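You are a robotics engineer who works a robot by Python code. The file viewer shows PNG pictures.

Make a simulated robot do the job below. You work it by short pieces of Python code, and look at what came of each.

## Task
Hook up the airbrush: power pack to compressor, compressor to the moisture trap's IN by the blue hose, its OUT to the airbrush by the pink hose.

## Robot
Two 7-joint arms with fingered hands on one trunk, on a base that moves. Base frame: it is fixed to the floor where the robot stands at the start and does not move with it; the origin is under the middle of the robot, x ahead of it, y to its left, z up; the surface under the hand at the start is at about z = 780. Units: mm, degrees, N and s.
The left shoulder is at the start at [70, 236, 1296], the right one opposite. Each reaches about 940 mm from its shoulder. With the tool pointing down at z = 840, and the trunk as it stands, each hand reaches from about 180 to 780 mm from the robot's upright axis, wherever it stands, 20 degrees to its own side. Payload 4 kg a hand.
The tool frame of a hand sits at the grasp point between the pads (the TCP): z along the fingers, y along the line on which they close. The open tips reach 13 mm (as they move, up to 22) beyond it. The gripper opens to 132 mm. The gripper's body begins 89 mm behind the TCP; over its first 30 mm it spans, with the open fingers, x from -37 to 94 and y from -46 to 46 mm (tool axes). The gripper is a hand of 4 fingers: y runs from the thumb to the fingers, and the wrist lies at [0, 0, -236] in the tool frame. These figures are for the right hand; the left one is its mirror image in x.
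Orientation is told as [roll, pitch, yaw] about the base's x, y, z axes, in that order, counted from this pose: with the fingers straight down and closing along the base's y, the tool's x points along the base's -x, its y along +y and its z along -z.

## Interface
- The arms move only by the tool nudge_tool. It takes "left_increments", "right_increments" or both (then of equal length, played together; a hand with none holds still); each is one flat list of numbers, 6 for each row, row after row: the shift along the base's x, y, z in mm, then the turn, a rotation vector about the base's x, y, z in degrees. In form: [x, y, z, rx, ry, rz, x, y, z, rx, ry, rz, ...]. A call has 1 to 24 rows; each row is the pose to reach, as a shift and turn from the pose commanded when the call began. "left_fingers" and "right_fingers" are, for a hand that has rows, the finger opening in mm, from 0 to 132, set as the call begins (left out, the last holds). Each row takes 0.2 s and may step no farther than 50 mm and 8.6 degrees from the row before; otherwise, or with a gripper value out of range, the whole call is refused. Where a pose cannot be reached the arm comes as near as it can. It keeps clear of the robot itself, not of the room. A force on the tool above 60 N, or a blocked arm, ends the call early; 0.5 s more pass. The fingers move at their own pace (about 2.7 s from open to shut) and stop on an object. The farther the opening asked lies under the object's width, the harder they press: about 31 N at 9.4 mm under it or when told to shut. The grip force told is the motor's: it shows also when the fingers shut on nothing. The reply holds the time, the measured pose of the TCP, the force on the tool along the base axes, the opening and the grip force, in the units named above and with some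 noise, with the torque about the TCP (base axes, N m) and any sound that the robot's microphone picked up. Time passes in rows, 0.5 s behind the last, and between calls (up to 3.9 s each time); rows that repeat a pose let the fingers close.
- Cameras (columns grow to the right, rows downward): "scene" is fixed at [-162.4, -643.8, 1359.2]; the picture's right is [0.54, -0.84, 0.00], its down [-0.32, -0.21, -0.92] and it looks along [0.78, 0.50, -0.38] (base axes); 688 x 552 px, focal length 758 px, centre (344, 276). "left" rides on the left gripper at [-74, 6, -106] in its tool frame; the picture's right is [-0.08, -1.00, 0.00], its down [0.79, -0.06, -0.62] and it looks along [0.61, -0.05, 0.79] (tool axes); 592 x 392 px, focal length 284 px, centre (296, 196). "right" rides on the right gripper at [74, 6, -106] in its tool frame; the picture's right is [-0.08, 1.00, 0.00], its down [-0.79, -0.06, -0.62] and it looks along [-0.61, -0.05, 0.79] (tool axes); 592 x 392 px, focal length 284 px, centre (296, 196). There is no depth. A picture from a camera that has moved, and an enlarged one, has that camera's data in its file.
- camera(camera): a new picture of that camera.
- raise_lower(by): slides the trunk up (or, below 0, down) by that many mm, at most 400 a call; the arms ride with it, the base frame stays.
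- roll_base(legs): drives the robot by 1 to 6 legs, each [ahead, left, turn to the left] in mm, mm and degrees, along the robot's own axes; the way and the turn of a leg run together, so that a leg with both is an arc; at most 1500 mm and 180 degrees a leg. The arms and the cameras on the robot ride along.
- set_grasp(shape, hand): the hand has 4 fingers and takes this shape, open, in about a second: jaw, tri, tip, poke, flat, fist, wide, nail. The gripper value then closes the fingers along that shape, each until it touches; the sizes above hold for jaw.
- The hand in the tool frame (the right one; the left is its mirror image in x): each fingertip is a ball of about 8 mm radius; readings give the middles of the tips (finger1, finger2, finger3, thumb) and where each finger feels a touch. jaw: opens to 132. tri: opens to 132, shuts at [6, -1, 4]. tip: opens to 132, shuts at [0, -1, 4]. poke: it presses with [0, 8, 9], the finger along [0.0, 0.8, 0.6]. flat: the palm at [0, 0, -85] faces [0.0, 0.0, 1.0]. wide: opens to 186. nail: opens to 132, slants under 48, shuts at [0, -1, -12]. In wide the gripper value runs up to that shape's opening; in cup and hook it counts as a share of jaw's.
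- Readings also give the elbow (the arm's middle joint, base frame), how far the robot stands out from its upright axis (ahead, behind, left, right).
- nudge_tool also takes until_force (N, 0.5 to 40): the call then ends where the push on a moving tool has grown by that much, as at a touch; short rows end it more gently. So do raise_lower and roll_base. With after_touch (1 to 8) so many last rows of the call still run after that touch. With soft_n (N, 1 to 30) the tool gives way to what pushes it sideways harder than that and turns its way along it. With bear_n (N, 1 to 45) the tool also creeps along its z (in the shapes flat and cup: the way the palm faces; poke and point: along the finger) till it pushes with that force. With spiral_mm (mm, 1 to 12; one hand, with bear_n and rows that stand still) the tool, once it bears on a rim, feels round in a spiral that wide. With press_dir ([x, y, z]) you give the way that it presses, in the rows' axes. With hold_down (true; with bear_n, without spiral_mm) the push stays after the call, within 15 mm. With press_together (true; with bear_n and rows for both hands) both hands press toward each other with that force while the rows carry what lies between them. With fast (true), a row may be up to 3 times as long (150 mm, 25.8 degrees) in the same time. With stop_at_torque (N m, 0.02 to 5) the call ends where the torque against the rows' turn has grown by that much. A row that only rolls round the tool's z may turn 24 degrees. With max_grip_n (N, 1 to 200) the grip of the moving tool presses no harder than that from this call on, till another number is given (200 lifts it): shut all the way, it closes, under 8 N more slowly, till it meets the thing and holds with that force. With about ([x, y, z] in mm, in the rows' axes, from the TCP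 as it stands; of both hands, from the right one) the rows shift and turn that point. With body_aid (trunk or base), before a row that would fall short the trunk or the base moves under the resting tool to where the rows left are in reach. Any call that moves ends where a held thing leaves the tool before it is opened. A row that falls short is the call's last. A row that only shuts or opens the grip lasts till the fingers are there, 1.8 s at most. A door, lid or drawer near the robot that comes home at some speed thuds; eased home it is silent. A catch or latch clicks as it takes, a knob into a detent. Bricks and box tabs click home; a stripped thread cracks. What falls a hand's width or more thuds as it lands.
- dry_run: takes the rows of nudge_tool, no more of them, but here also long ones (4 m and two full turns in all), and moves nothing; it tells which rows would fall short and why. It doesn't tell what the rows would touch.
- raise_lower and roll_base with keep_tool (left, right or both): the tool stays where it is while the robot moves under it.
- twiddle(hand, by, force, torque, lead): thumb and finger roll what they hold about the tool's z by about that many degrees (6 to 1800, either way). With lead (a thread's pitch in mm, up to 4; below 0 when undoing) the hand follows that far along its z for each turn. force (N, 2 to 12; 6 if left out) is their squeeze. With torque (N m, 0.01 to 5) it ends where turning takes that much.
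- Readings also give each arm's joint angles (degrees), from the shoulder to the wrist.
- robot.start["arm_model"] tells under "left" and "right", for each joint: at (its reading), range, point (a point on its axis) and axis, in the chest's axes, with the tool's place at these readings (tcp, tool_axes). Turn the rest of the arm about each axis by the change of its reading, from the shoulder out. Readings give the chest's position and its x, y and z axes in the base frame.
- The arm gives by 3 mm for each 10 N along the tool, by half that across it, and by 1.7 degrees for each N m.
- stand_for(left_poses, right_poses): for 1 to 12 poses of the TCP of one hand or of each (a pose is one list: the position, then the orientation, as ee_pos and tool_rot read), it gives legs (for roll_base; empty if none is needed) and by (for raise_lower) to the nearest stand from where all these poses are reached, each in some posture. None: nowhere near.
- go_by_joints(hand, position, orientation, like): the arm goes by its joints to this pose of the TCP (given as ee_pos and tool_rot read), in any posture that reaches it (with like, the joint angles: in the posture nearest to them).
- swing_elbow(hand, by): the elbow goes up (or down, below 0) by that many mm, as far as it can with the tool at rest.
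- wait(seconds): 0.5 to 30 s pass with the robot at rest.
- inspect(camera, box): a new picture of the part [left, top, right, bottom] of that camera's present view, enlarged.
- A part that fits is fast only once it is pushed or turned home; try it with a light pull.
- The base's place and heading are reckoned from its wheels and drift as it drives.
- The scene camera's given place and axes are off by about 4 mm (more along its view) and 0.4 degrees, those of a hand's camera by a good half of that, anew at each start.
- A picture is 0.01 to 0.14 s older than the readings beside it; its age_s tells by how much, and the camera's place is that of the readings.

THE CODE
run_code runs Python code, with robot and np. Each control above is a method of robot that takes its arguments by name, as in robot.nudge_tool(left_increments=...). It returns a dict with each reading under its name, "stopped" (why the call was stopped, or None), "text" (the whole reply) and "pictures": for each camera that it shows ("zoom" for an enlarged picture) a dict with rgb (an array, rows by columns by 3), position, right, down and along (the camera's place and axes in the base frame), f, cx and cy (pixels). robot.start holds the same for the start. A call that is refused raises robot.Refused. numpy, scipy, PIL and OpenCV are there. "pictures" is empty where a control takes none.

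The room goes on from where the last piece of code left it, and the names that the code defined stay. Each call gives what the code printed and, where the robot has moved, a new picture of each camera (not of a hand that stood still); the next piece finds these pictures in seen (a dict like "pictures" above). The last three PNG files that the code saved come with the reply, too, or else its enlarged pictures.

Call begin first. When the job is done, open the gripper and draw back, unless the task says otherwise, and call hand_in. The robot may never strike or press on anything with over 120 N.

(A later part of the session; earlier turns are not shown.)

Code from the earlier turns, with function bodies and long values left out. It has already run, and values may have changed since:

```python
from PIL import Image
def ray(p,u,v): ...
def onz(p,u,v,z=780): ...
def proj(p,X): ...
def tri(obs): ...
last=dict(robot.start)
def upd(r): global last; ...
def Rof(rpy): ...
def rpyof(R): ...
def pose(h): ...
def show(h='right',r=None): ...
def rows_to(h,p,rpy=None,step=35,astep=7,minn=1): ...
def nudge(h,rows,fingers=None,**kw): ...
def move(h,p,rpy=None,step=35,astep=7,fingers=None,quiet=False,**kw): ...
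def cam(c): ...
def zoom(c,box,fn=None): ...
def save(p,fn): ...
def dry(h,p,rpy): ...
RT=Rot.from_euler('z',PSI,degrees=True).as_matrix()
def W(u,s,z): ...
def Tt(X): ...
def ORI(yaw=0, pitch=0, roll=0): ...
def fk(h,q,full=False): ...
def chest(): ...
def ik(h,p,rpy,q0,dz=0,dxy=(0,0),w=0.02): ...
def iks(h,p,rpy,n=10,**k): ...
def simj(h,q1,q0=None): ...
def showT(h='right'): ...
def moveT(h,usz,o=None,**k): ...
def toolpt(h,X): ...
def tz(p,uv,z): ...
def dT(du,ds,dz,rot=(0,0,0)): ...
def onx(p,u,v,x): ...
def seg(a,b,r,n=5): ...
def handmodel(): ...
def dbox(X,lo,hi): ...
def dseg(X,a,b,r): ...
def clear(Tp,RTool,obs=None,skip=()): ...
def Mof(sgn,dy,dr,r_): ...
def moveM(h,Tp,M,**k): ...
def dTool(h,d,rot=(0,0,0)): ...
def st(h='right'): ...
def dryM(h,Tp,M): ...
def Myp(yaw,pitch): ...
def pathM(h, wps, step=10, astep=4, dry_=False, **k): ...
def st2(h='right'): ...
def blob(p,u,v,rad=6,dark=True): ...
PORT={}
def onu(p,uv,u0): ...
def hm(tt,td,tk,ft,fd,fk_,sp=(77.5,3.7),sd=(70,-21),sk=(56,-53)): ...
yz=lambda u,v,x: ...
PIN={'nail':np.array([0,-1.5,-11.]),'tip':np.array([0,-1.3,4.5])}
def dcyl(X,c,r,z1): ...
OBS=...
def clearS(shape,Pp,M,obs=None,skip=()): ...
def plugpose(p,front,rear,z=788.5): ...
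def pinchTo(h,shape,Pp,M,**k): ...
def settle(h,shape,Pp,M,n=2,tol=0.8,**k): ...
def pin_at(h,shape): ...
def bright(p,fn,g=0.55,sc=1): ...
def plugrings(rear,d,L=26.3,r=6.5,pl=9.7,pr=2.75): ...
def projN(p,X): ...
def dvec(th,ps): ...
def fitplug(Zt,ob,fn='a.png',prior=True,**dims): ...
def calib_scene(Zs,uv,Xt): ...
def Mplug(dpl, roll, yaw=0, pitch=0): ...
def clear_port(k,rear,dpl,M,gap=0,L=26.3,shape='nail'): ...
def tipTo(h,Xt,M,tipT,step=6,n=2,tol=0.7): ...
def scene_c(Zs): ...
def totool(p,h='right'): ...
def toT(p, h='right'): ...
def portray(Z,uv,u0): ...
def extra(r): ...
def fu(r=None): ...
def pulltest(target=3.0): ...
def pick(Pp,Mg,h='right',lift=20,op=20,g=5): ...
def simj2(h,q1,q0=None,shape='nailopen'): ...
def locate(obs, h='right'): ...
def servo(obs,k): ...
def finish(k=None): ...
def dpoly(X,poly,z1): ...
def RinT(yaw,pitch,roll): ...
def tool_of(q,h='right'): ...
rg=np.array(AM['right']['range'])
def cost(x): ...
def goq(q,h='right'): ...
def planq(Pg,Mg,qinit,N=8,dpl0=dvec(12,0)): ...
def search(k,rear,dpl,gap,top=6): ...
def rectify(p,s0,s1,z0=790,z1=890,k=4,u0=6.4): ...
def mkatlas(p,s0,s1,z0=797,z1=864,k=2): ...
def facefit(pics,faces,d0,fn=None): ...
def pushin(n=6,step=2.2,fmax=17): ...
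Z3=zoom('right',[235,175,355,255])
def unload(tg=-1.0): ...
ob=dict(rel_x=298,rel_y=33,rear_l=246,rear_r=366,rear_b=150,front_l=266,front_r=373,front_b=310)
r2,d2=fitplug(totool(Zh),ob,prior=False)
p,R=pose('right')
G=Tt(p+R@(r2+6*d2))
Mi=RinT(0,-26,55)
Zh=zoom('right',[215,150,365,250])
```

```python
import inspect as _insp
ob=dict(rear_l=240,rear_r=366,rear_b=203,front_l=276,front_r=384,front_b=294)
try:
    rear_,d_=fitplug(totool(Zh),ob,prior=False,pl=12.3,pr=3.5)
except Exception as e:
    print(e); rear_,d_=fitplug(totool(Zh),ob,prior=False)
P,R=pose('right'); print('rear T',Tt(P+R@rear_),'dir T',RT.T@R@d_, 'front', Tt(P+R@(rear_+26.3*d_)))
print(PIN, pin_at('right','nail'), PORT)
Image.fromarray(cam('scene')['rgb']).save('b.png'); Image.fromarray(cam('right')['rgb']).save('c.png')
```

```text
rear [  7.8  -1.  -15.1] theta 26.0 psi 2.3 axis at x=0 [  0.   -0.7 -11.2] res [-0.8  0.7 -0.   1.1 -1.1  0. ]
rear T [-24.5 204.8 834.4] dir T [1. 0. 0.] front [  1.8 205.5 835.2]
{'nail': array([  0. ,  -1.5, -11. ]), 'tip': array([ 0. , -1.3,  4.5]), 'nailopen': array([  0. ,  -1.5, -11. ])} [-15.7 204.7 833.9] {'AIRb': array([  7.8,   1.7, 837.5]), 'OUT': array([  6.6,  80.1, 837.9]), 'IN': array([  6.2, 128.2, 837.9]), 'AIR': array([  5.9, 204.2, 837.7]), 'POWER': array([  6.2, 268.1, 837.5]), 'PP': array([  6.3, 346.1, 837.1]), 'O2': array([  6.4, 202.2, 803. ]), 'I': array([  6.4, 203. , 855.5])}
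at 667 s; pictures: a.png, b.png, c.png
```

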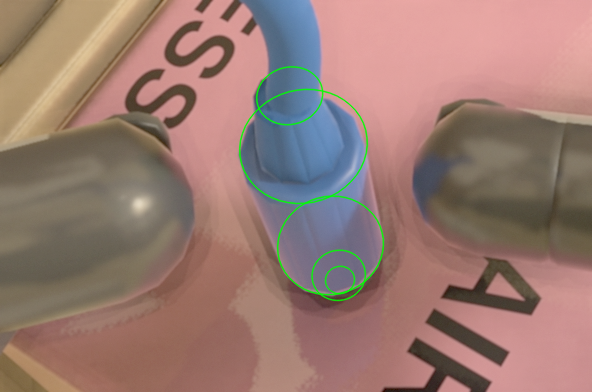

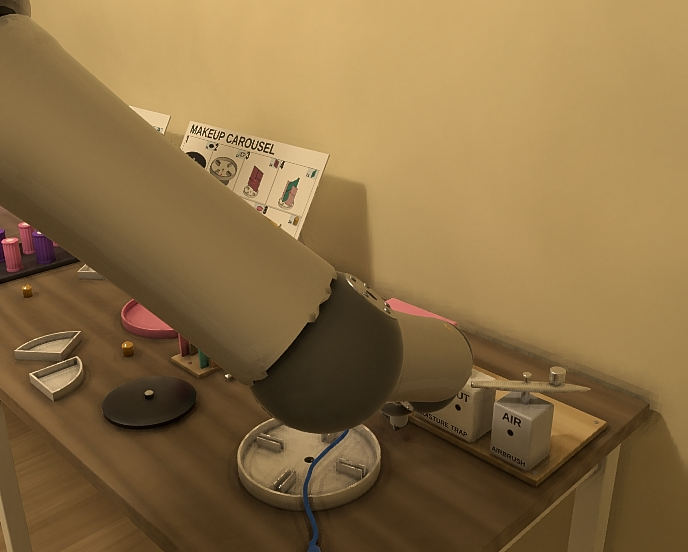

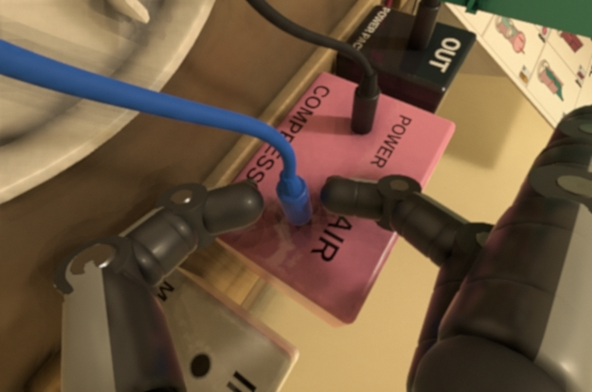

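```python
r=nudge('right',[[0]*6]*3); print(fu())
r=nudge('right',[[0]*6]*6,fingers=0,max_grip_n=10); st2(); extra(r); print(fu())
r=nudge('right',[[0]*6]*4,fingers=0,max_grip_n=26); st2(); extra(r); print(fu(), RT.T@np.array(r['right_ft_torque']))
Zh=zoom('right',[215,150,365,250],'b.png')
```

```text
[-0.1  0.1 -0.2]
t 670.6 T [-10.4 215.1 830.1] w 8.3 g 10.4 tips [-0.2, 12.1, -10.3] [0.1, -13.9, -12.1] touch [None, [-2.2, 6.4, -7.8], None, [1.9, -6.1, -10.3]] F [0.4 0.6 0.9] None
    spare [23.0, 84.2, 1.8] [-23.3, 79.9, 3.1]
[0.4 0.6 0.9]
t 671.9 T [-10.6 215.5 830.2] w 6.3 g 25.8 tips [0.0, 11.8, -9.5] [-0.1, -13.2, -13.5] touch [None, [-3.5, 6.7, -6.1], None, [-0.4, -7.1, -9.4]] F [0.4 1.9 2.1] None
    spare [22.8, 87.5, 0.7] [-22.9, 77.3, 4.4]
[0.4 1.9 2.1] [ 0.  -0.1  0.1]
at 672 s; pictures: scene, right, b.png
```

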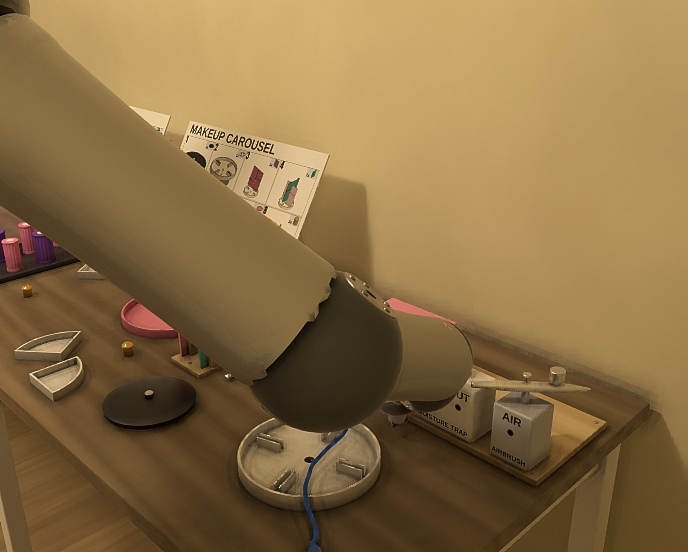

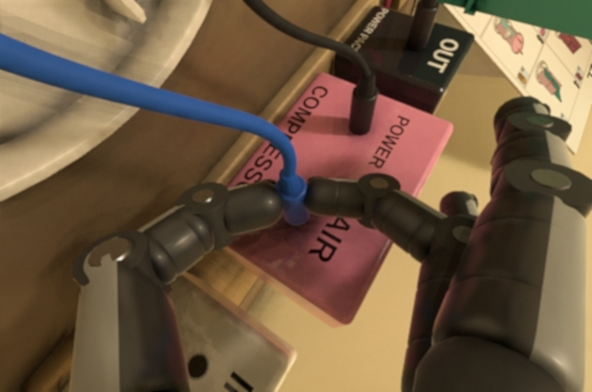

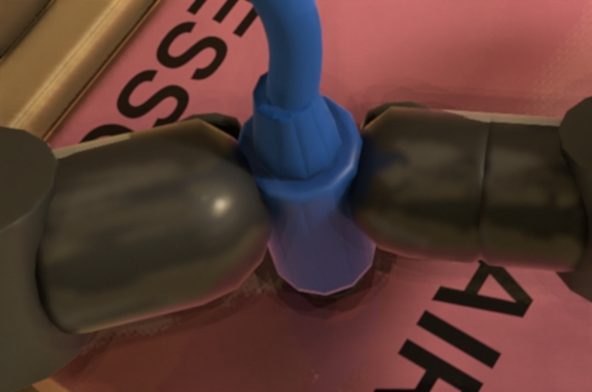

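```python
r=nudge('right',[dT(0,0.5,1.2)]*3); print(fu(), pin_at('right','nail'))
sn=pushin(n=6,step=2.0,fmax=20); print(sn)
Zh=zoom('right',[215,150,365,250],'b.png')
```

```text
[1.7 1.5 1.3] [-15.1 205.6 834.6]
T [-11.2 216.5 830. ] F [-2.9  0.9 -1.1] tq [-0.03, 0.0, 0.01] g 26.1 [None, [-3.2, 6.5, -5.8], None, [-1.0, -6.4, -7.7]]
T [-10.6 217.3 830. ] F [-6.2  0.   0.8] tq [-0.02, -0.05, -0.03] g 25.5 [None, [-2.7, 5.7, -5.8], None, [0.1, -7.1, -7.6]]
T [-10.3 217.7 829.6] F [-8.8 -1.1  2.1] tq [0.01, -0.05, -0.03] g 26.2 [None, [-3.3, 6.3, -6.7], None, [0.2, -7.0, -8.9]]
T [ -9.6 217.3 829.9] F [-12.2  -0.5   1.5] tq [0.01, -0.03, -0.01] g 25.8 [None, [-2.1, 6.2, -5.8], None, [-0.6, -6.8, -9.3]]
T [ -8.7 217.1 830.4] F [-14.1   0.7   1.3] tq [-0.03, -0.06, -0.02] g 26.1 [None, [-3.0, 5.8, -6.5], None, [0.4, -6.7, -9.4]]
   >> ['heard: snap']
T [ -4.5 217.2 830.3] F [-13.    0.5   0.6] tq [-0.02, -0.05, -0.03] g 26.2 [None, [-2.9, 6.2, -6.5], None, [0.7, -6.1, -8.9]]
True
at 679 s; pictures: scene, right, b.png
```

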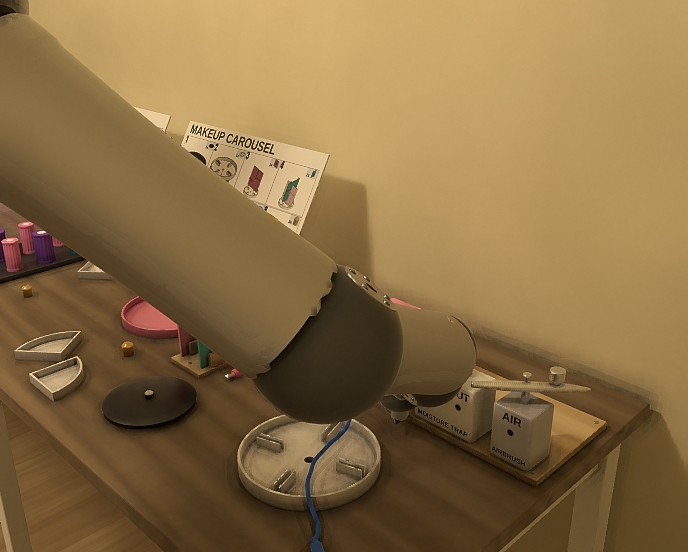

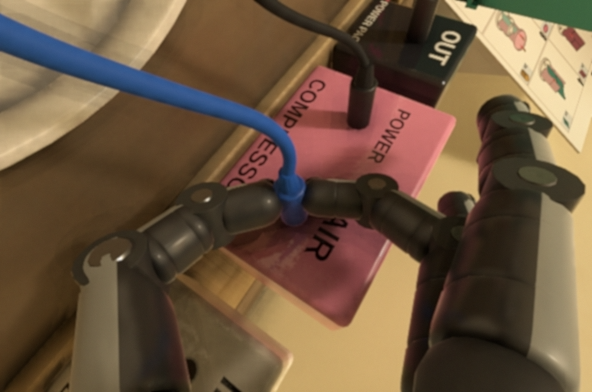

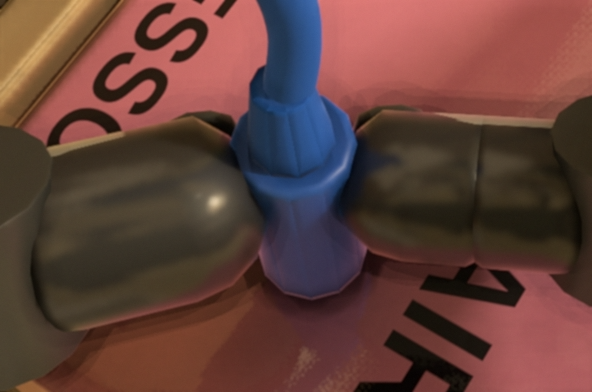

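```python
finish()
Zh=zoom('right',[215,150,365,250],'b.png')
print(last['right_joints'] if 'right_joints' in last else [k for k in last])
```

```text
u -4.6 F [-5.5  0.5 -0.3]
  u -4.7 F [-2.   0.2 -1.5]
  u -4.7 F [-0.5 -0.6 -1.5]
  u -4.8 F [ 0.8  0.7 -0.8]
  u -6.1 F [ 4.4  0.9 -0.3]
t 685.5 T [ -6.2 215.4 832.4] w 24.0 g 0.1 tips [-0.6, 19.5, -11.1] [0.5, -22.6, -11.3] touch None F [ 0.5 -0.2 -0. ] None
t 687.5 T [-27.  190.  849.4] w 24.0 g 0.1 tips [-0.6, 19.5, -11.1] [0.5, -22.6, -11.3] touch None F [ 0.5 -0.4 -0.1] None
['stopped', 'text', 'time', 'left_ee_pos', 'left_tool_rot', 'left_ft_force', 'left_ft_torque', 'left_gripper_width', 'left_grip_force', 'left_shape', 'left_fingertips', 'left_joint angles', 'left_elbow', 'right_ee_pos', 'right_tool_rot', 'right_ft_force', 'right_ft_torque', 'right_gripper_width', 'right_grip_force', 'right_shape', 'right_fingertips', 'right_joint angles', 'right_elbow', "right joints allow a turn about the tool's z of", 'trunk travel left (down, up)', 'robot x, y, heading', 'stands out', 'chest position', 'chest axes', 'pictures']
at 687 s; pictures: scene, right, b.png
```

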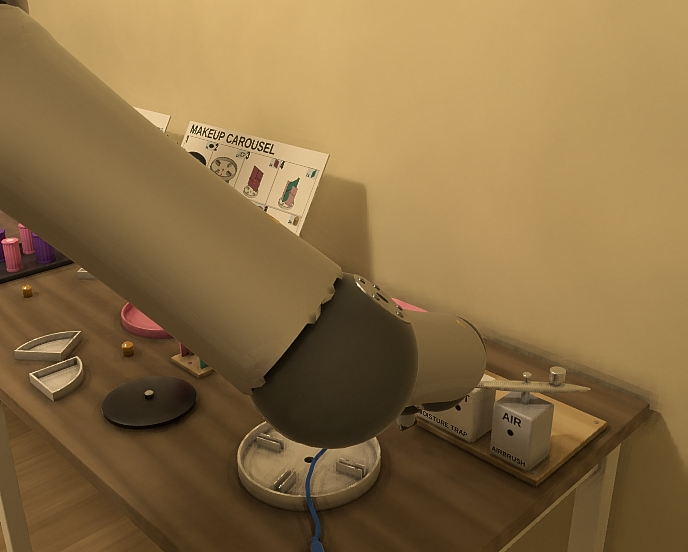

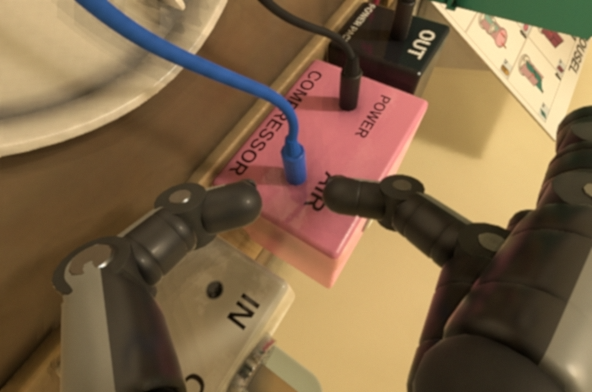

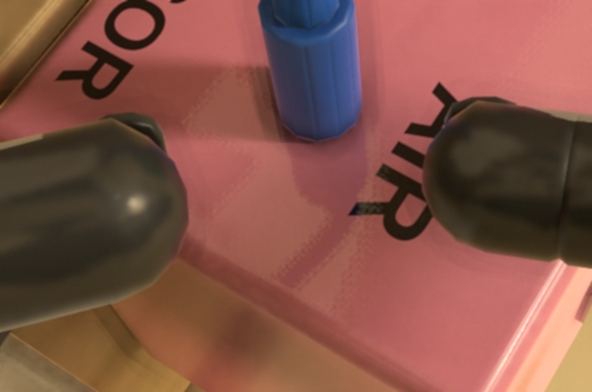

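```python
p,R=pose('right'); M0=RT.T@R
wps=[(np.array([-70,150,900.]),M0),(np.array([-150,100,970.]),RinT(0,-26,25)),(np.array([-200,80,980.]),RinT(0,-30,10))]
pathM('right',wps,dry_=True)
r=pathM('right',wps,step=20,astep=5,until_force=8); st()
print(last['right_joint angles'],Tt(np.array(last['right_elbow'])))
pl_=cam('left'); save(pl_,'a.png') if False else Image.fromarray(pl_['rgb']).save('a.png')
```

```text
27 every row is in reach
end err [1.3 0.8 2.1] []
t 698.6 T [-198.7   80.8  982.1] w 23.9 g 0.1 tips [-0.6, 19.5, -11.1] [0.5, -22.6, -11.3] touch None F [-0.1  0.1 -0.2] None
[34.2, 77.0, -57.1, 138.2, -50.6, -39.6, 40.4] [-490.8 -230.9 1288.5]
at 699 s; pictures: scene, right, a.png
```

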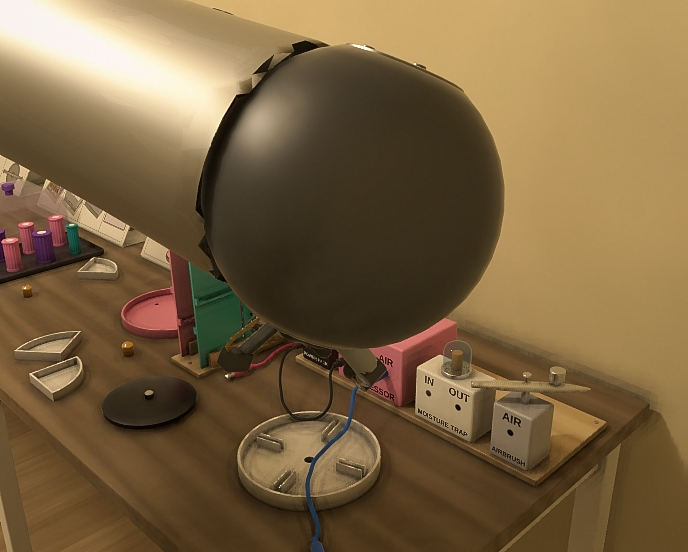

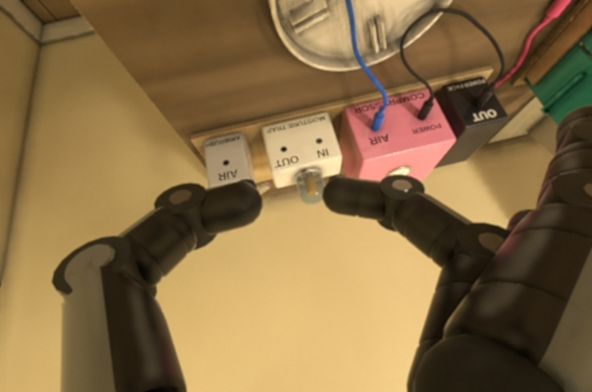

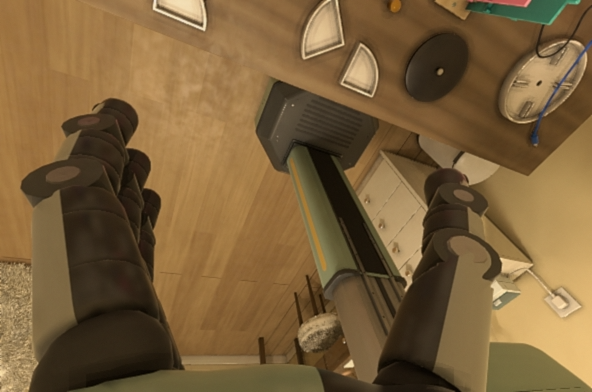

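```python
Zs=zoom('scene',[270,470,370,552],'a.png'); Zl=zoom('left',[490,90,592,170],'b.png')
print(Zs['rgb'].shape,Zl['rgb'].shape)
```

```text
(552, 688, 3) (392, 592, 3)
at 699 s; pictures: a.png, b.png
```

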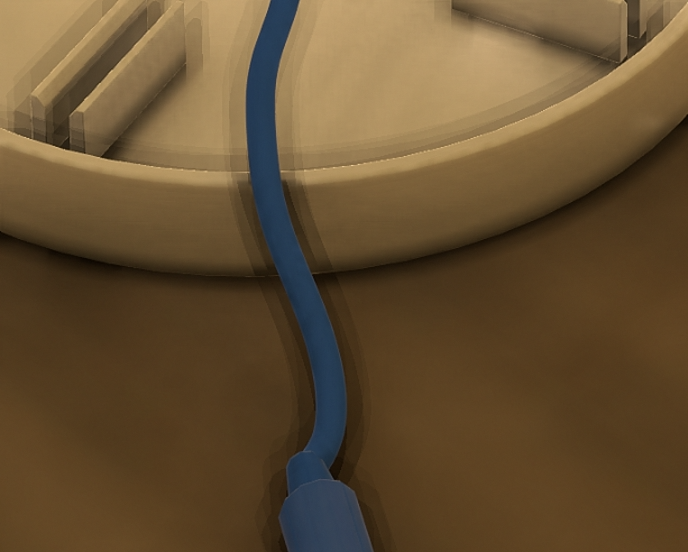

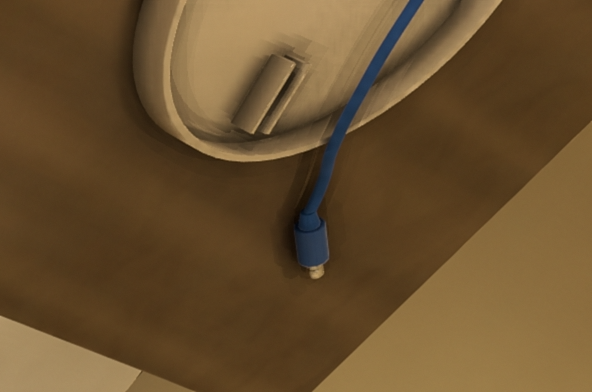

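```python
a,b,yw=plugpose(Zl,(315,258),(310,226))
print('scene rear',tz(Zs,(317,510),788.5), 'hose', tz(Zs,(330,400),785), tz(Zs,(265,180),807))
print('edges',tz(Zl,(0,315),782),tz(Zl,(190,390),782),tz(Zl,(315,390),782),tz(Zl,(590,122),782))
```

```text
front [-263.7   55.1  788.5] rear [-251.6   76.9  788.5] len 25.0 yaw -119.0
scene rear [-249.3   73.   788.5] hose [-227.9   92.9  785. ] [-216.5  120.6  807. ]
edges [-351.9  203.1  782. ] [-351.    42.4  782. ] [-324.8  -41.9  782. ] [-153.4  -39.4  782. ]
at 699 s; pictures: none, as the robot has not moved
```

```python
print(rg)
Pp=np.array([-253.5,70.5,786]); Mg=RinT(-119,-22,4)
Tp=Pp-Mg@PIN['nail']
print(clearS('nailopen',Pp+[0,0,2],Mg,skip=('table',)))
for dz in (0,-100,90):
    print('dz',dz); iks('right',W(*Tp),rpyof(RT@Mg),n=14,dz=dz)
dryM('right',Tp+[0,0,100],Mg)
```

```text
[[ -66.  170.]
 [ -23.  147.]
 [-147.  147.]
 [   2.  144.]
 [ -84.   84.]
 [-115.  115.]
 [-172.  172.]]
(20.9, 'dish')
dz 0
   [  -3.6   16.4  -19.3   99.3  -12.8 -104.7   61. ] mg 10 elbow [  44.1 -262.8 1027. ]
   [  77.2   23.  -132.7   93.4  -65.8  -14.  -166.3] mg 6 elbow [ 337.7 -357.  1271.7]
dz -100
   [  92.2   25.8 -134.1  109.6  -70.4   -7.7 -158.5] mg 13 elbow [ 340.8 -374.7 1255.7]
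dz 90
   [  8.2  17.5 -24.2  73.7 -62.6 -87.6 111.8] mg 21 elbow [ 109.3 -281.8 1126.8]
   [  4.9  -5.2 -15.8  67.1  82.  -68.1 -33. ] mg 2 elbow [ 122.6 -149.1 1113. ]
   [  67.2   15.6 -137.8   75.5  -56.1  -11.7 -172. ] mg 0 elbow [ 335.9 -314.5 1301.7]
right [ 349.3 -280.7  875.9] [   4.3  -21.9 -132.9] -> right hand would fall short: row 7, 8, 9, 10 (row 7: joint 5, 7 at its end (1 is at the shoulder); short by 9.0 mm and 9.0 degrees; another posture of the arm reaches the last pose; with body_aid the robot looks for a place from which the rows are in reach)
at 699 s; pictures: scene
```

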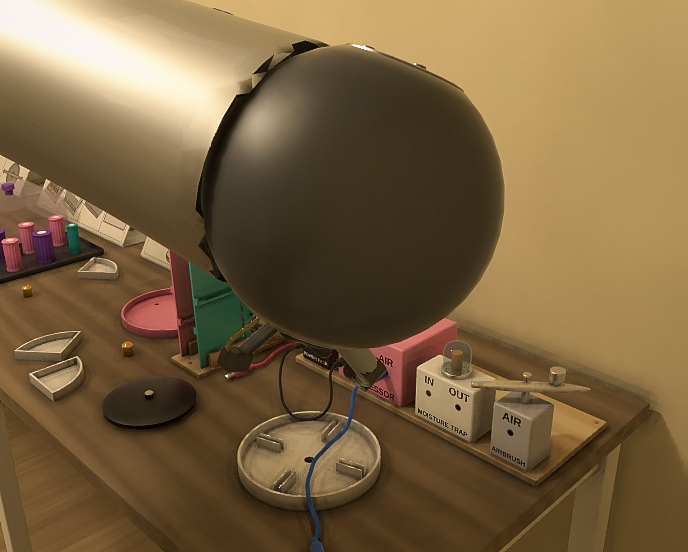

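```python
r=moveM('right',np.array([-170,70,960.]),RinT(0,-50,15),step=20,astep=5)
r=upd(robot.raise_lower(by=1434-last['chest position'][2],keep_tool='right')); st(); print(last['chest position'])
r=upd(robot.swing_elbow(hand='right',by=-250)); st(); print(last['right_joint angles'],Tt(np.array(last['right_elbow'])),last['chest position'])
dryM('right',np.array([-240,70,900.]),Mg)
```

```text
right t 700.0 T [-170.7   69.1  957.6] err [-0.7 -0.9 -2.4] F(T) [-0.3 -0.2  0.4] w 23.9 g 0.1 stop None
t 701.6 T [-169.5   69.7  955.8] w 23.9 g 0.1 tips [-0.6, 19.5, -11.1] [0.5, -22.6, -11.3] touch None F [-0.5  0.3  0.2] None
[43.9, 69.4, 1430.1]
t 704.9 T [-169.3   70.   956.3] w 23.9 g 0.1 tips [-0.6, 19.5, -11.1] [0.5, -22.6, -11.3] touch None F [-0.4 -0.6  0.9] None
[-26.9, -0.2, 20.7, 121.2, -39.4, -38.0, -57.4] [-692.4   97.4 1109.1] [44.8, 68.7, 1431.3]
right [ 363.4 -279.5  900. ] [   4.3  -21.9 -132.9] -> every row is in reach
at 705 s; pictures: scene, right, left
```

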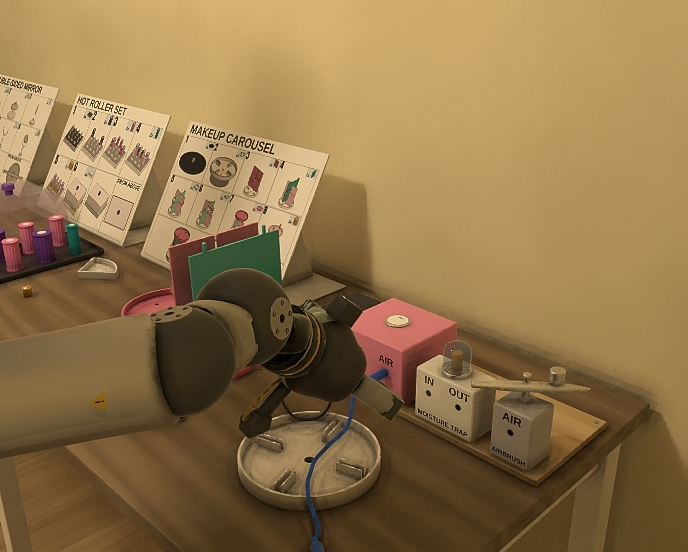

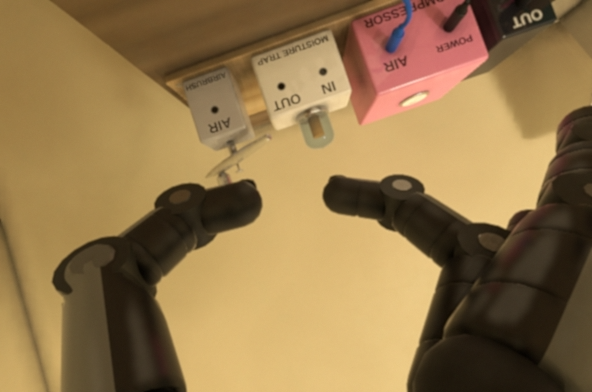

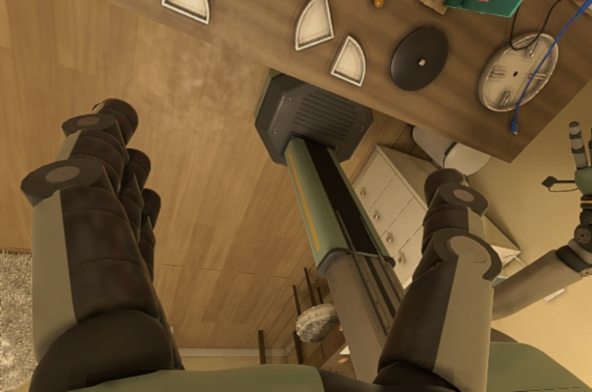

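```python
wps=[(np.array([-210,70,930.]),RinT(-60,-35,8)),(np.array([-245,72,880.]),Mg),(np.array([-247,76,850.]),Mg)]
pathM('right',wps,dry_=True)
r=pathM('right',wps,step=20,astep=6,until_force=8,fingers=20); st(); print(last['right_joint angles'],Tt(np.array(last['right_elbow'])),last['chest position'])
Zh=zoom('right',[200,80,400,212],'a.png')
```

```text
35 every row is in reach
end err [-2.5 -1.9 -1. ] []
t 714.9 T [-249.5   74.1  849. ] w 20.0 g 0.0 tips [-0.2, 17.8, -11.0] [-0.1, -18.8, -13.0] touch None F [-0.4  0.9 -0.3] None
[10.2, 27.8, -52.6, 96.2, 55.1, -110.2, 21.7] [-489.3  -35.3 1124.3] [45.1, 70.7, 1433.0]
at 715 s; pictures: scene, right, a.png
```

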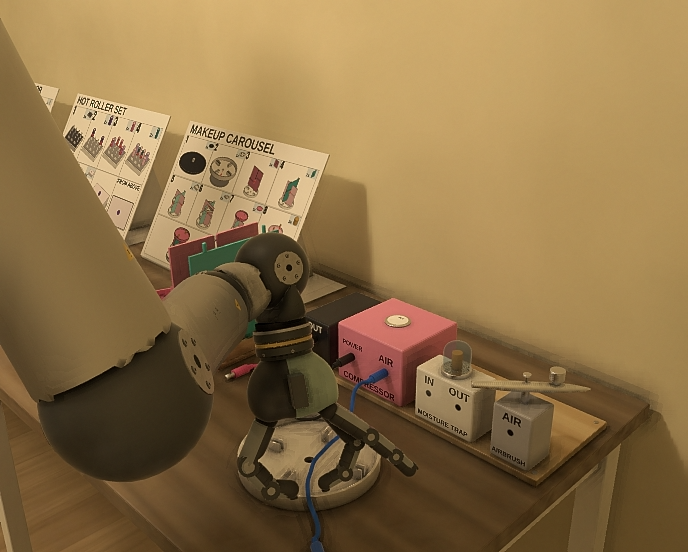

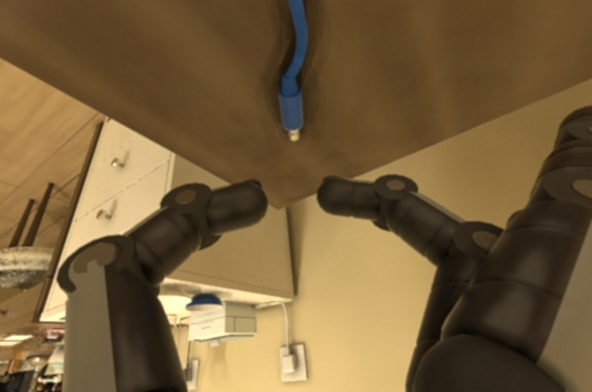

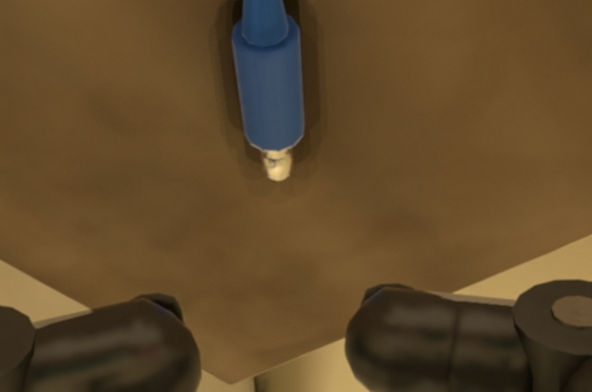

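```python
a,b,yw=plugpose(Zh,(275,131),(266,33))
print(tz(Zh,(278,172),788.5))
dv=(a-b)/np.linalg.norm(a-b); mid=(a+b)/2; Pp=mid-dv*(13.15-6); Pp[2]=786; print(Pp)
Mg=RinT(yw,-22,4); dryM('right',Pp-Mg@PIN['nail'],Mg)
```

```text
front [-259.7   50.2  788.5] rear [-246.6   72.8  788.5] len 26.1 yaw -120.1
[-266.5   38.9  788.5]
[-249.6   67.7  786. ]
right [ 352.4 -284.2  775.9] [   4.3  -21.9 -134.1] -> every row is in reach
at 715 s; pictures: scene
```

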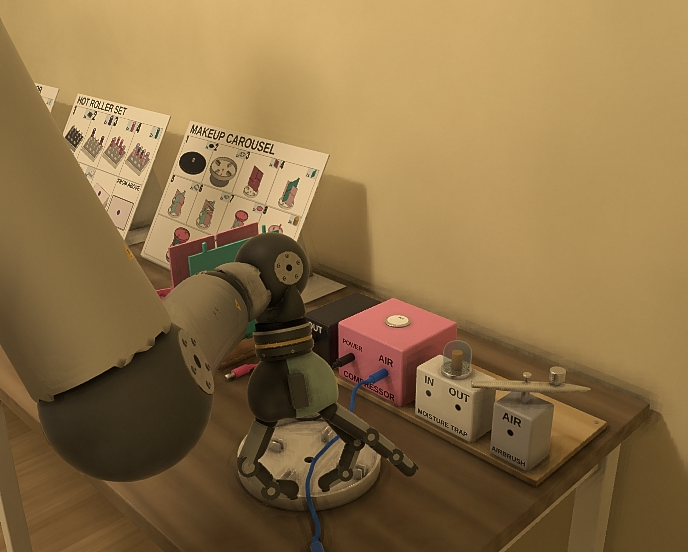

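```python
Pp[2]=788.5
r=pinchTo('right','nail',Pp+[0,0,22],Mg,step=10,astep=4)
ok=pick(Pp,Mg,op=20); print(ok)
Zh=zoom('right',[215,150,365,250],'a.png')
```

```text
right t 716.3 T [-250.4   64.3  803.5] err [-0.6  1.3  3.1] F(T) [ 0.2 -0.7  0.4] w 20.0 g 0.0 stop None
pinch at [-249.3   66.8  796.3]
t 719.2 T [-248.1   64.3  780. ] w 20.1 g 0.0 tips [-0.2, 17.8, -11.0] [-0.1, -18.8, -13.0] touch [None, None, None, [5.7, -21.4, -4.1]] F [-0.3  0.4  1.6] stopped in row 6 (right hand): the force on the tool changed by as much as was asked; the commanded pose now lies on the row's line, as far along as the tool got
  pinch [-248.    69.   790.1]
  pinch [-248.4   67.4  789.4] [None, None, None, [6.1, -21.1, -3.7]]
t 722.7 T [-247.9   62.5  779. ] w 8.8 g 5.2 tips [0.2, 11.1, -10.4] [0.4, -15.9, -13.3] touch [[24.7, 97.3, -1.7], [1.4, 4.9, -9.3], None, [1.6, -11.7, -8.0]] F [0.4 0.2 4.3] None
    spare [23.4, 97.0, -7.3] [-23.2, 84.8, 0.2]
t 724.0 T [-248.6   62.   798.9] w 8.9 g 3.3 tips [0.2, 11.1, -10.4] [0.4, -15.9, -13.3] touch [None, [1.4, 5.1, -10.2], None, [0.1, -8.3, -10.7]] F [0.5 0.2 0.2] None
    spare [22.8, 91.0, -2.5] [-23.2, 88.1, -2.3]
True
at 724 s; pictures: scene, right, a.png
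```

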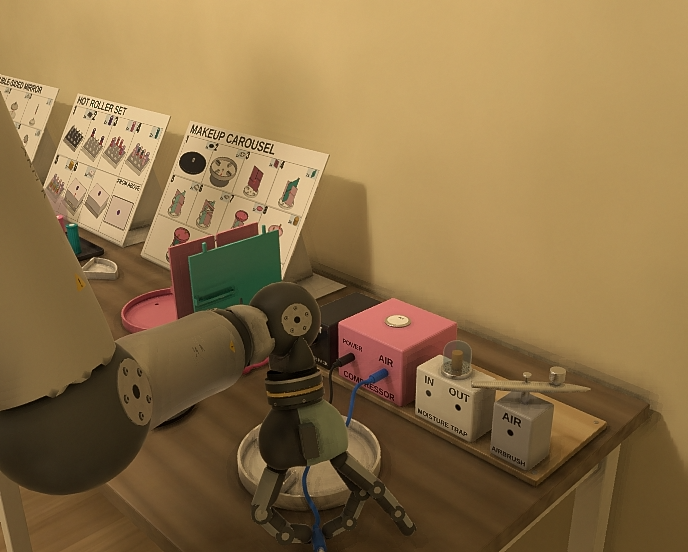

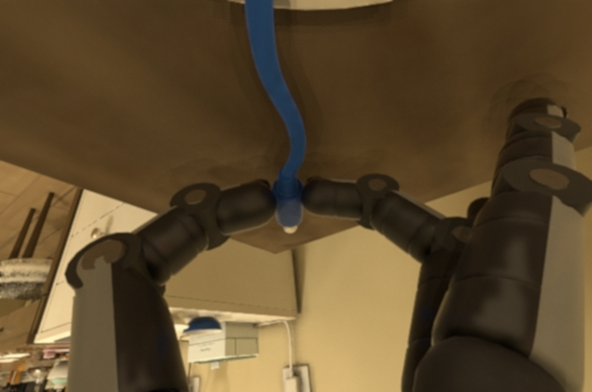

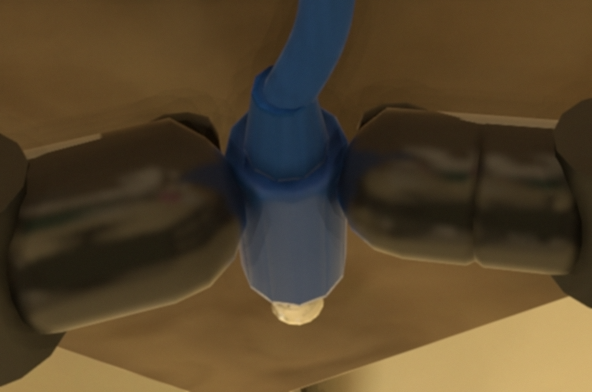

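```python
def wp(Pp,M): return (np.array(Pp,float)-M@PIN['nail'],M)
wps=[wp((-240,65,830),RinT(-112,-22,4)),wp((-215,62,848),RinT(-80,-23,6)),wp((-175,72,858),RinT(-40,-24,10)),wp((-125,95,860),RinT(0,-24,20))]
pathM('right',wps,dry_=True)
for T_,M in wps: print(clearS('nail',T_+M@PIN['nail'],M))
r=pathM('right',wps,step=8,astep=3.5,until_force=5); st2(); print(last['right_joint angles'],Tt(np.array(last['right_elbow'])),last['chest position'])
Zh=zoom('right',[215,150,365,250],'a.png')
```

```text
34 every row is in reach
(23.0, 'table')
(21.6, 'dish')
(37.0, 'dish')
(45.3, 'dish')
end err [ 0.1 -0.6 -1.2] []
t 732.6 T [-120.4   99.2  849.9] w 8.9 g 3.2 tips [0.2, 11.1, -10.4] [0.4, -15.9, -13.3] touch [None, [0.7, 4.1, -9.4], None, [0.2, -7.3, -11.4]] F [-0.6  0.2  0.7] None
    spare [22.8, 91.0, -2.5] [-23.3, 91.4, -2.4]
[-2.2, 10.6, 12.2, 90.8, -59.9, -50.7, -36.0] [-543.9   36.5 1091.8] [44.9, 69.3, 1432.5]
at 733 s; pictures: scene, right, a.png
```

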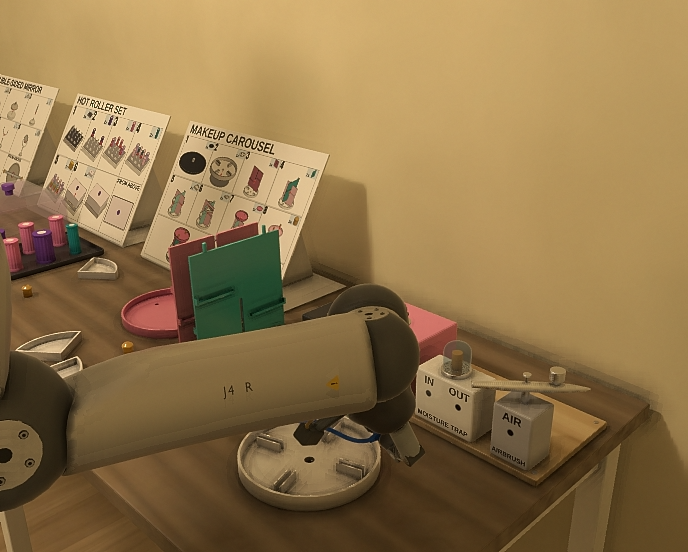

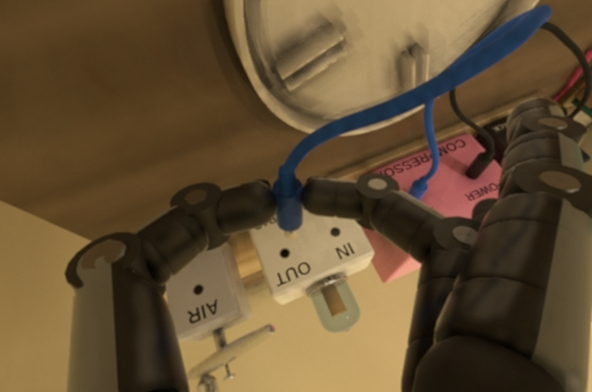

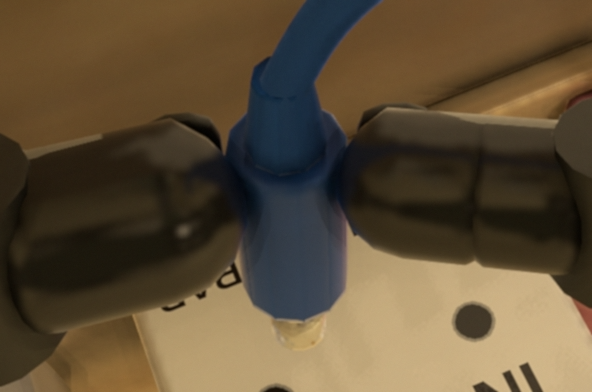

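```python
ob=dict(rear_l=227,rear_r=349,rear_b=178,front_l=247,front_r=346,front_b=320,pin_b=351,pin_x=299)
rear_,d_=fitplug(totool(Zh),ob,prior=False,pl=12.3,pr=3.5)
for gap in (12,5,0): search('IN',rear_,d_,gap,top=4)
```

```text
rear [ 3.6 -3.1 -7. ] theta 9.7 psi -3.4 axis at x=0 [ 0.  -3.3 -6.4] res [ 1.6 -1.6 -0.5 -1.8  1.6  2.1 -1.5  0.1]
IN 12 [((12.7, 'comp'), 25, 3, -3), ((12.5, 'comp'), 20, 3, -3), ((12.2, 'comp'), 15, 3, -3), ((11.9, 'comp'), 10, 3, -3)]
IN 5 [((6.2, 'brush'), 10, 6, 0), ((6.1, 'brush'), 5, 6, 0), ((5.7, 'brush'), 15, 6, 0), ((5.7, 'comp'), 25, 3, -3)]
IN 0 [((3.8, 'comp'), 5, 6, 0), ((3.2, 'brush'), 0, 6, 0), ((2.8, 'brush'), 10, 6, 0), ((1.8, 'brush'), 15, 6, 0)]
at 733 s; pictures: a.png
```

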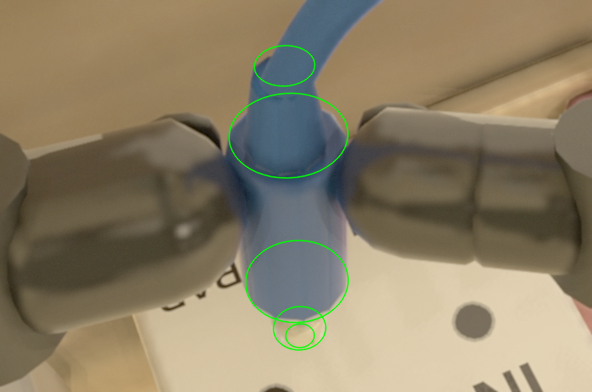

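```python
def capsule(a,b,r):
    a=np.array(a,float);b=np.array(b,float)
    def f(X):
        t=np.clip(((X-a)@(b-a))/((b-a)@(b-a)),0,1); return np.linalg.norm(X-(a+t[:,None]*(b-a)),axis=1)-r
    return f
OBS['blu1']=capsule((0,204.5,837),(-32,204.5,836),6.5)
for ro in range(15,70,5):
    print(ro,[clear_port('IN',rear_,d_,Mplug(d_,ro,yaw=y_,pitch=p_),gap=5) for y_,p_ in ((0,0),(0,-3),(3,0),(3,-3))])
Zl=zoom('left',[452,0,592,120],'a.png')
```

```text
15 [(0.2, 'comp'), (1.0, 'comp'), (2.2, 'blu1'), (2.1, 'blu1')]
20 [(0.2, 'comp'), (1.3, 'comp'), (4.3, 'comp'), (5.5, 'comp')]
25 [(0.2, 'comp'), (1.7, 'comp'), (4.2, 'comp'), (5.7, 'comp')]
30 [(0.2, 'comp'), (2.0, 'comp'), (2.3, 'brush'), (3.4, 'brush')]
35 [(-0.7, 'brush'), (1.2, 'brush'), (-3.1, 'brush'), (-1.6, 'brush')]
40 [(-3.6, 'brush'), (-1.5, 'brush'), (-6.3, 'brush'), (-4.5, 'brush')]
45 [(-3.7, 'brush'), (-1.5, 'brush'), (-6.7, 'brush'), (-4.5, 'brush')]
50 [(-1.6, 'brush'), (0.5, 'brush'), (-4.5, 'brush'), (-2.6, 'brush')]
55 [(-4.0, 'brush'), (-1.7, 'brush'), (-7.0, 'brush'), (-5.0, 'brush')]
60 [(-3.5, 'brush'), (-1.2, 'brush'), (-6.5, 'brush'), (-4.3, 'brush')]
65 [(-6.3, 'brush'), (-5.0, 'brush'), (-7.4, 'brush'), (-6.6, 'brush')]
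at 733 s; pictures: a.png
```

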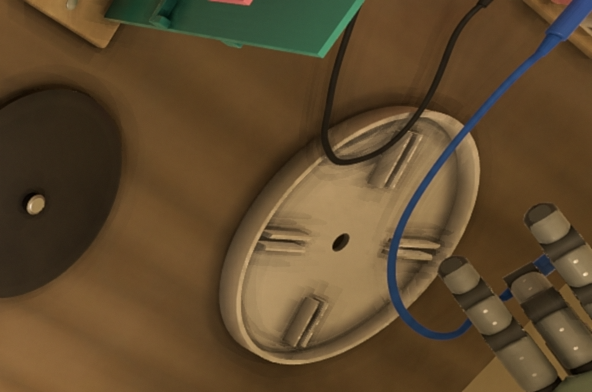

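```python
Mi=Mplug(d_,25,yaw=2.5,pitch=-3); tipT=rear_+d_*(26.3+12.3)
X=PORT['IN']-[28,0,0]; print(clearS('nail',X-Mi@tipT+Mi@PIN['nail'],Mi)); dryM('right',PORT['IN']-Mi@tipT+[12,0,0],Mi)
r=pathM('right',[(X-Mi@tipT,Mi)],step=6,astep=3,until_force=5); st2()
tipTo('right',X,Mi,tipT)
print(last['right_joint angles'],Tt(np.array(last['right_elbow'])))
Zh=zoom('right',[235,170,355,270],'a.png')
```

```text
(17.1, 'blu1')
right [ 595.8 -266.2  831.8] [ 25.4 -13.2 -10.8] -> every row is in reach
end err [-0.6  0.4 -0. ] []
t 736.0 T [-56.4 132.9 831.8] w 8.3 g 3.1 tips [-0.3, 10.3, -11.7] [-0.1, -15.2, -13.0] touch [None, [0.5, 4.1, -5.3], None, [-0.3, -8.4, -5.5]] F [0.3 0.1 0. ] None
    spare [22.8, 91.0, -2.5] [-23.3, 91.4, -2.4]
tip at [-22.2 127.7 837.9] None []
[21.0, 11.8, 7.0, 59.0, -69.0, -51.3, -39.7] [-409.6   28.8 1125. ]
at 738 s; pictures: scene, right, a.png
```

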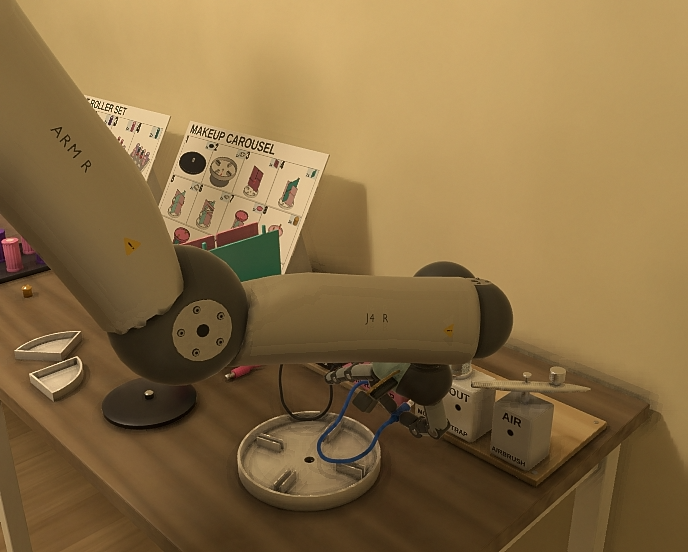

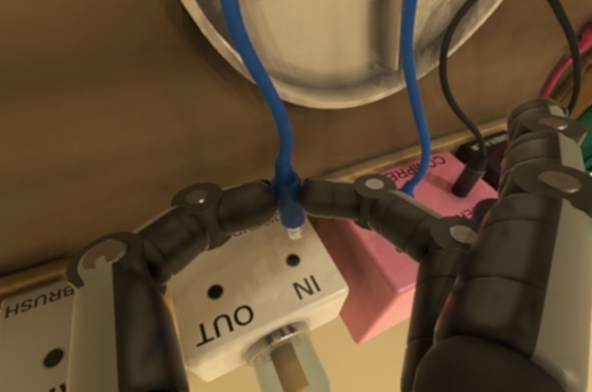

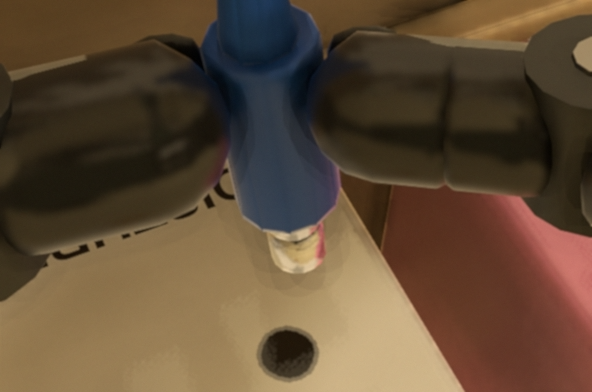

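```python
Zp=Zh
Zh=zoom('right',[215,150,365,250],'b.png')
Image.fromarray((255*(Zh['rgb']/255.)**0.55).astype(np.uint8)).save('b.png')
print(portray(Zp,(288,353),6.2))
```

```text
[  6.2 130.1 838.1]
at 738 s; pictures: b.png
```

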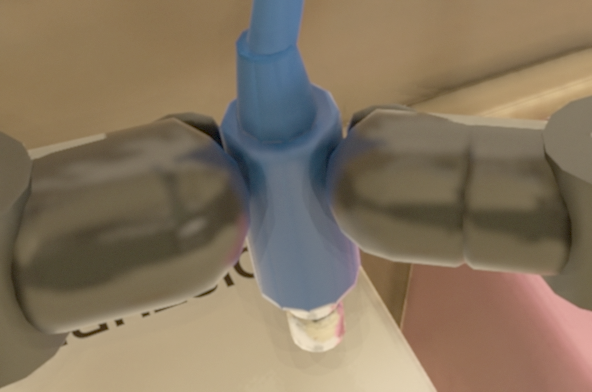

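```python
ob=dict(rear_l=222,rear_r=342,rear_b=158,front_l=257,front_r=359,front_b=311,pin_b=352,pin_x=317)
rear_,d_=fitplug(totool(Zh),ob,prior=False,pl=12.3,pr=3.5)
rear2,d2=fitplug(totool(Zh),ob,fn='b.png',prior=True,pl=12.3,pr=3.5)
for gap in (12,5): search('IN',rear_,d_,gap,top=5)
```

```text
rear [ 4.8 -3.7 -5.4] theta 5.5 psi 1.3 axis at x=0 [ 0.  -3.6 -4.9] res [ 1.2 -1.3 -1.3 -0.1  0.4  4.4 -3.1 -0.3]
rear [ 5.7 -3.6 -6.5] theta 6.0 psi 1.2 axis at x=0 [ 0.  -3.5 -5.9] res [ 0.5 -0.6 -1.3 -0.5  0.9  4.7 -3.3 -0.3  1.6]
IN 12 [((6.6, 'comp'), 20, 6, 0), ((6.2, 'comp'), 25, 6, 0), ((5.4, 'comp'), 25, 3, -3), ((5.2, 'comp'), 20, 3, -3), ((4.8, 'brush'), 30, 3, -3)]
IN 5 [((-0.0, 'comp'), 15, 6, 0), ((-0.4, 'comp'), 20, 6, 0), ((-0.4, 'brush'), 30, 6, 0), ((-0.7, 'comp'), 25, 6, 0), ((-1.4, 'comp'), 30, 3, -3)]
at 738 s; pictures: a.png, b.png
```

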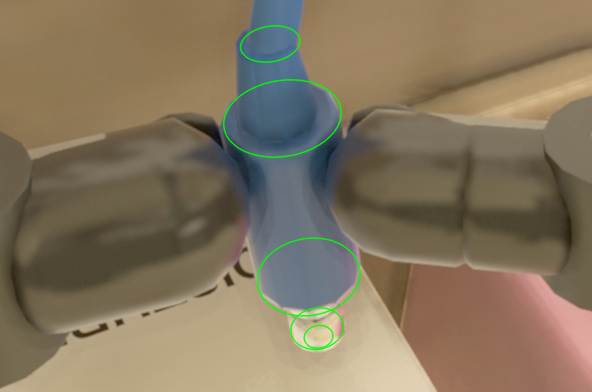

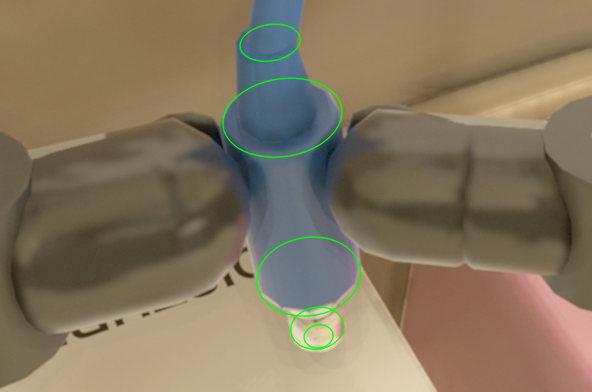

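```python
def search2(k,rear,dpl,gap,amax=7,top=6,rolls=range(0,75,5)):
    res=[]
    for ro in rolls:
        for yw_ in np.arange(-amax,amax+.1,amax/3):
            for pt in np.arange(-amax,0.1,amax/3):
                if np.hypot(yw_,pt)>amax+.3: continue
                res.append((clear_port(k,rear,dpl,Mplug(dpl,ro,yaw=yw_,pitch=pt),gap=gap),ro,round(float(yw_),1),round(float(pt),1)))
    res.sort(key=lambda x:-x[0][0]); print(k,gap,amax,res[:top])
for am in (6,9):
    search2('IN',rear_,d_,5,am); search2('IN',rear_,d_,5,am,rolls=range(40,75,5),top=3)
```

```text
IN 5 6 [((0.5, 'comp'), 30, 4.0, -4.0), ((0.2, 'comp'), 25, 4.0, -4.0), ((-0.0, 'comp'), 15, 6.0, 0.0), ((-0.1, 'comp'), 20, 4.0, -4.0), ((-0.4, 'comp'), 20, 6.0, 0.0), ((-0.4, 'brush'), 30, 6.0, 0.0)]
IN 5 6 [((-0.7, 'brush'), 50, -4.0, -4.0), ((-1.6, 'brush'), 50, -6.0, 0.0), ((-2.1, 'brush'), 50, -4.0, -2.0)]
IN 5 9 [((3.8, 'comp'), 25, 6.0, -6.0), ((3.4, 'comp'), 20, 6.0, -6.0), ((1.9, 'comp'), 20, 6.0, -3.0), ((1.8, 'comp'), 25, 6.0, -3.0), ((1.5, 'blu1'), 15, 6.0, -6.0), ((1.4, 'blu1'), 15, 6.0, -3.0)]
IN 5 9 [((1.4, 'comp'), 50, -6.0, -6.0), ((1.2, 'comp'), 50, -9.0, 0.0), ((0.9, 'brush'), 60, -6.0, -6.0)]
at 738 s; pictures: none, as the robot has not moved
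```

```python
rear_=(rear_+rear2)/2; d_=(d_+d2)/2; d_/=np.linalg.norm(d_)
Mi=Mplug(d_,25,yaw=3,pitch=-3); tipT=rear_+d_*(26.3+12.3)
X=np.array([6.2-12,129.5,838.0]); print(clearS('nail',X-Mi@tipT+Mi@PIN['nail'],Mi))
tipTo('right',X,Mi,tipT,step=4); st2()
Zp=zoom('right',[262,212,338,263],'a.png')
```

```text
(14.2, 'blu1')
tip at [ -6.4 126.7 838.9] None []
t 739.8 T [-39.1 130.7 833.8] w 7.6 g 3.5 tips [-0.3, 10.3, -11.7] [-0.1, -15.2, -13.0] touch [None, [-1.4, 4.2, -5.3], None, [0.5, -9.1, -5.5]] F [-1.1 -0.1 -0.4] None
    spare [22.8, 91.0, -2.5] [-23.3, 91.4, -2.4]
at 740 s; pictures: scene, right, a.png
```

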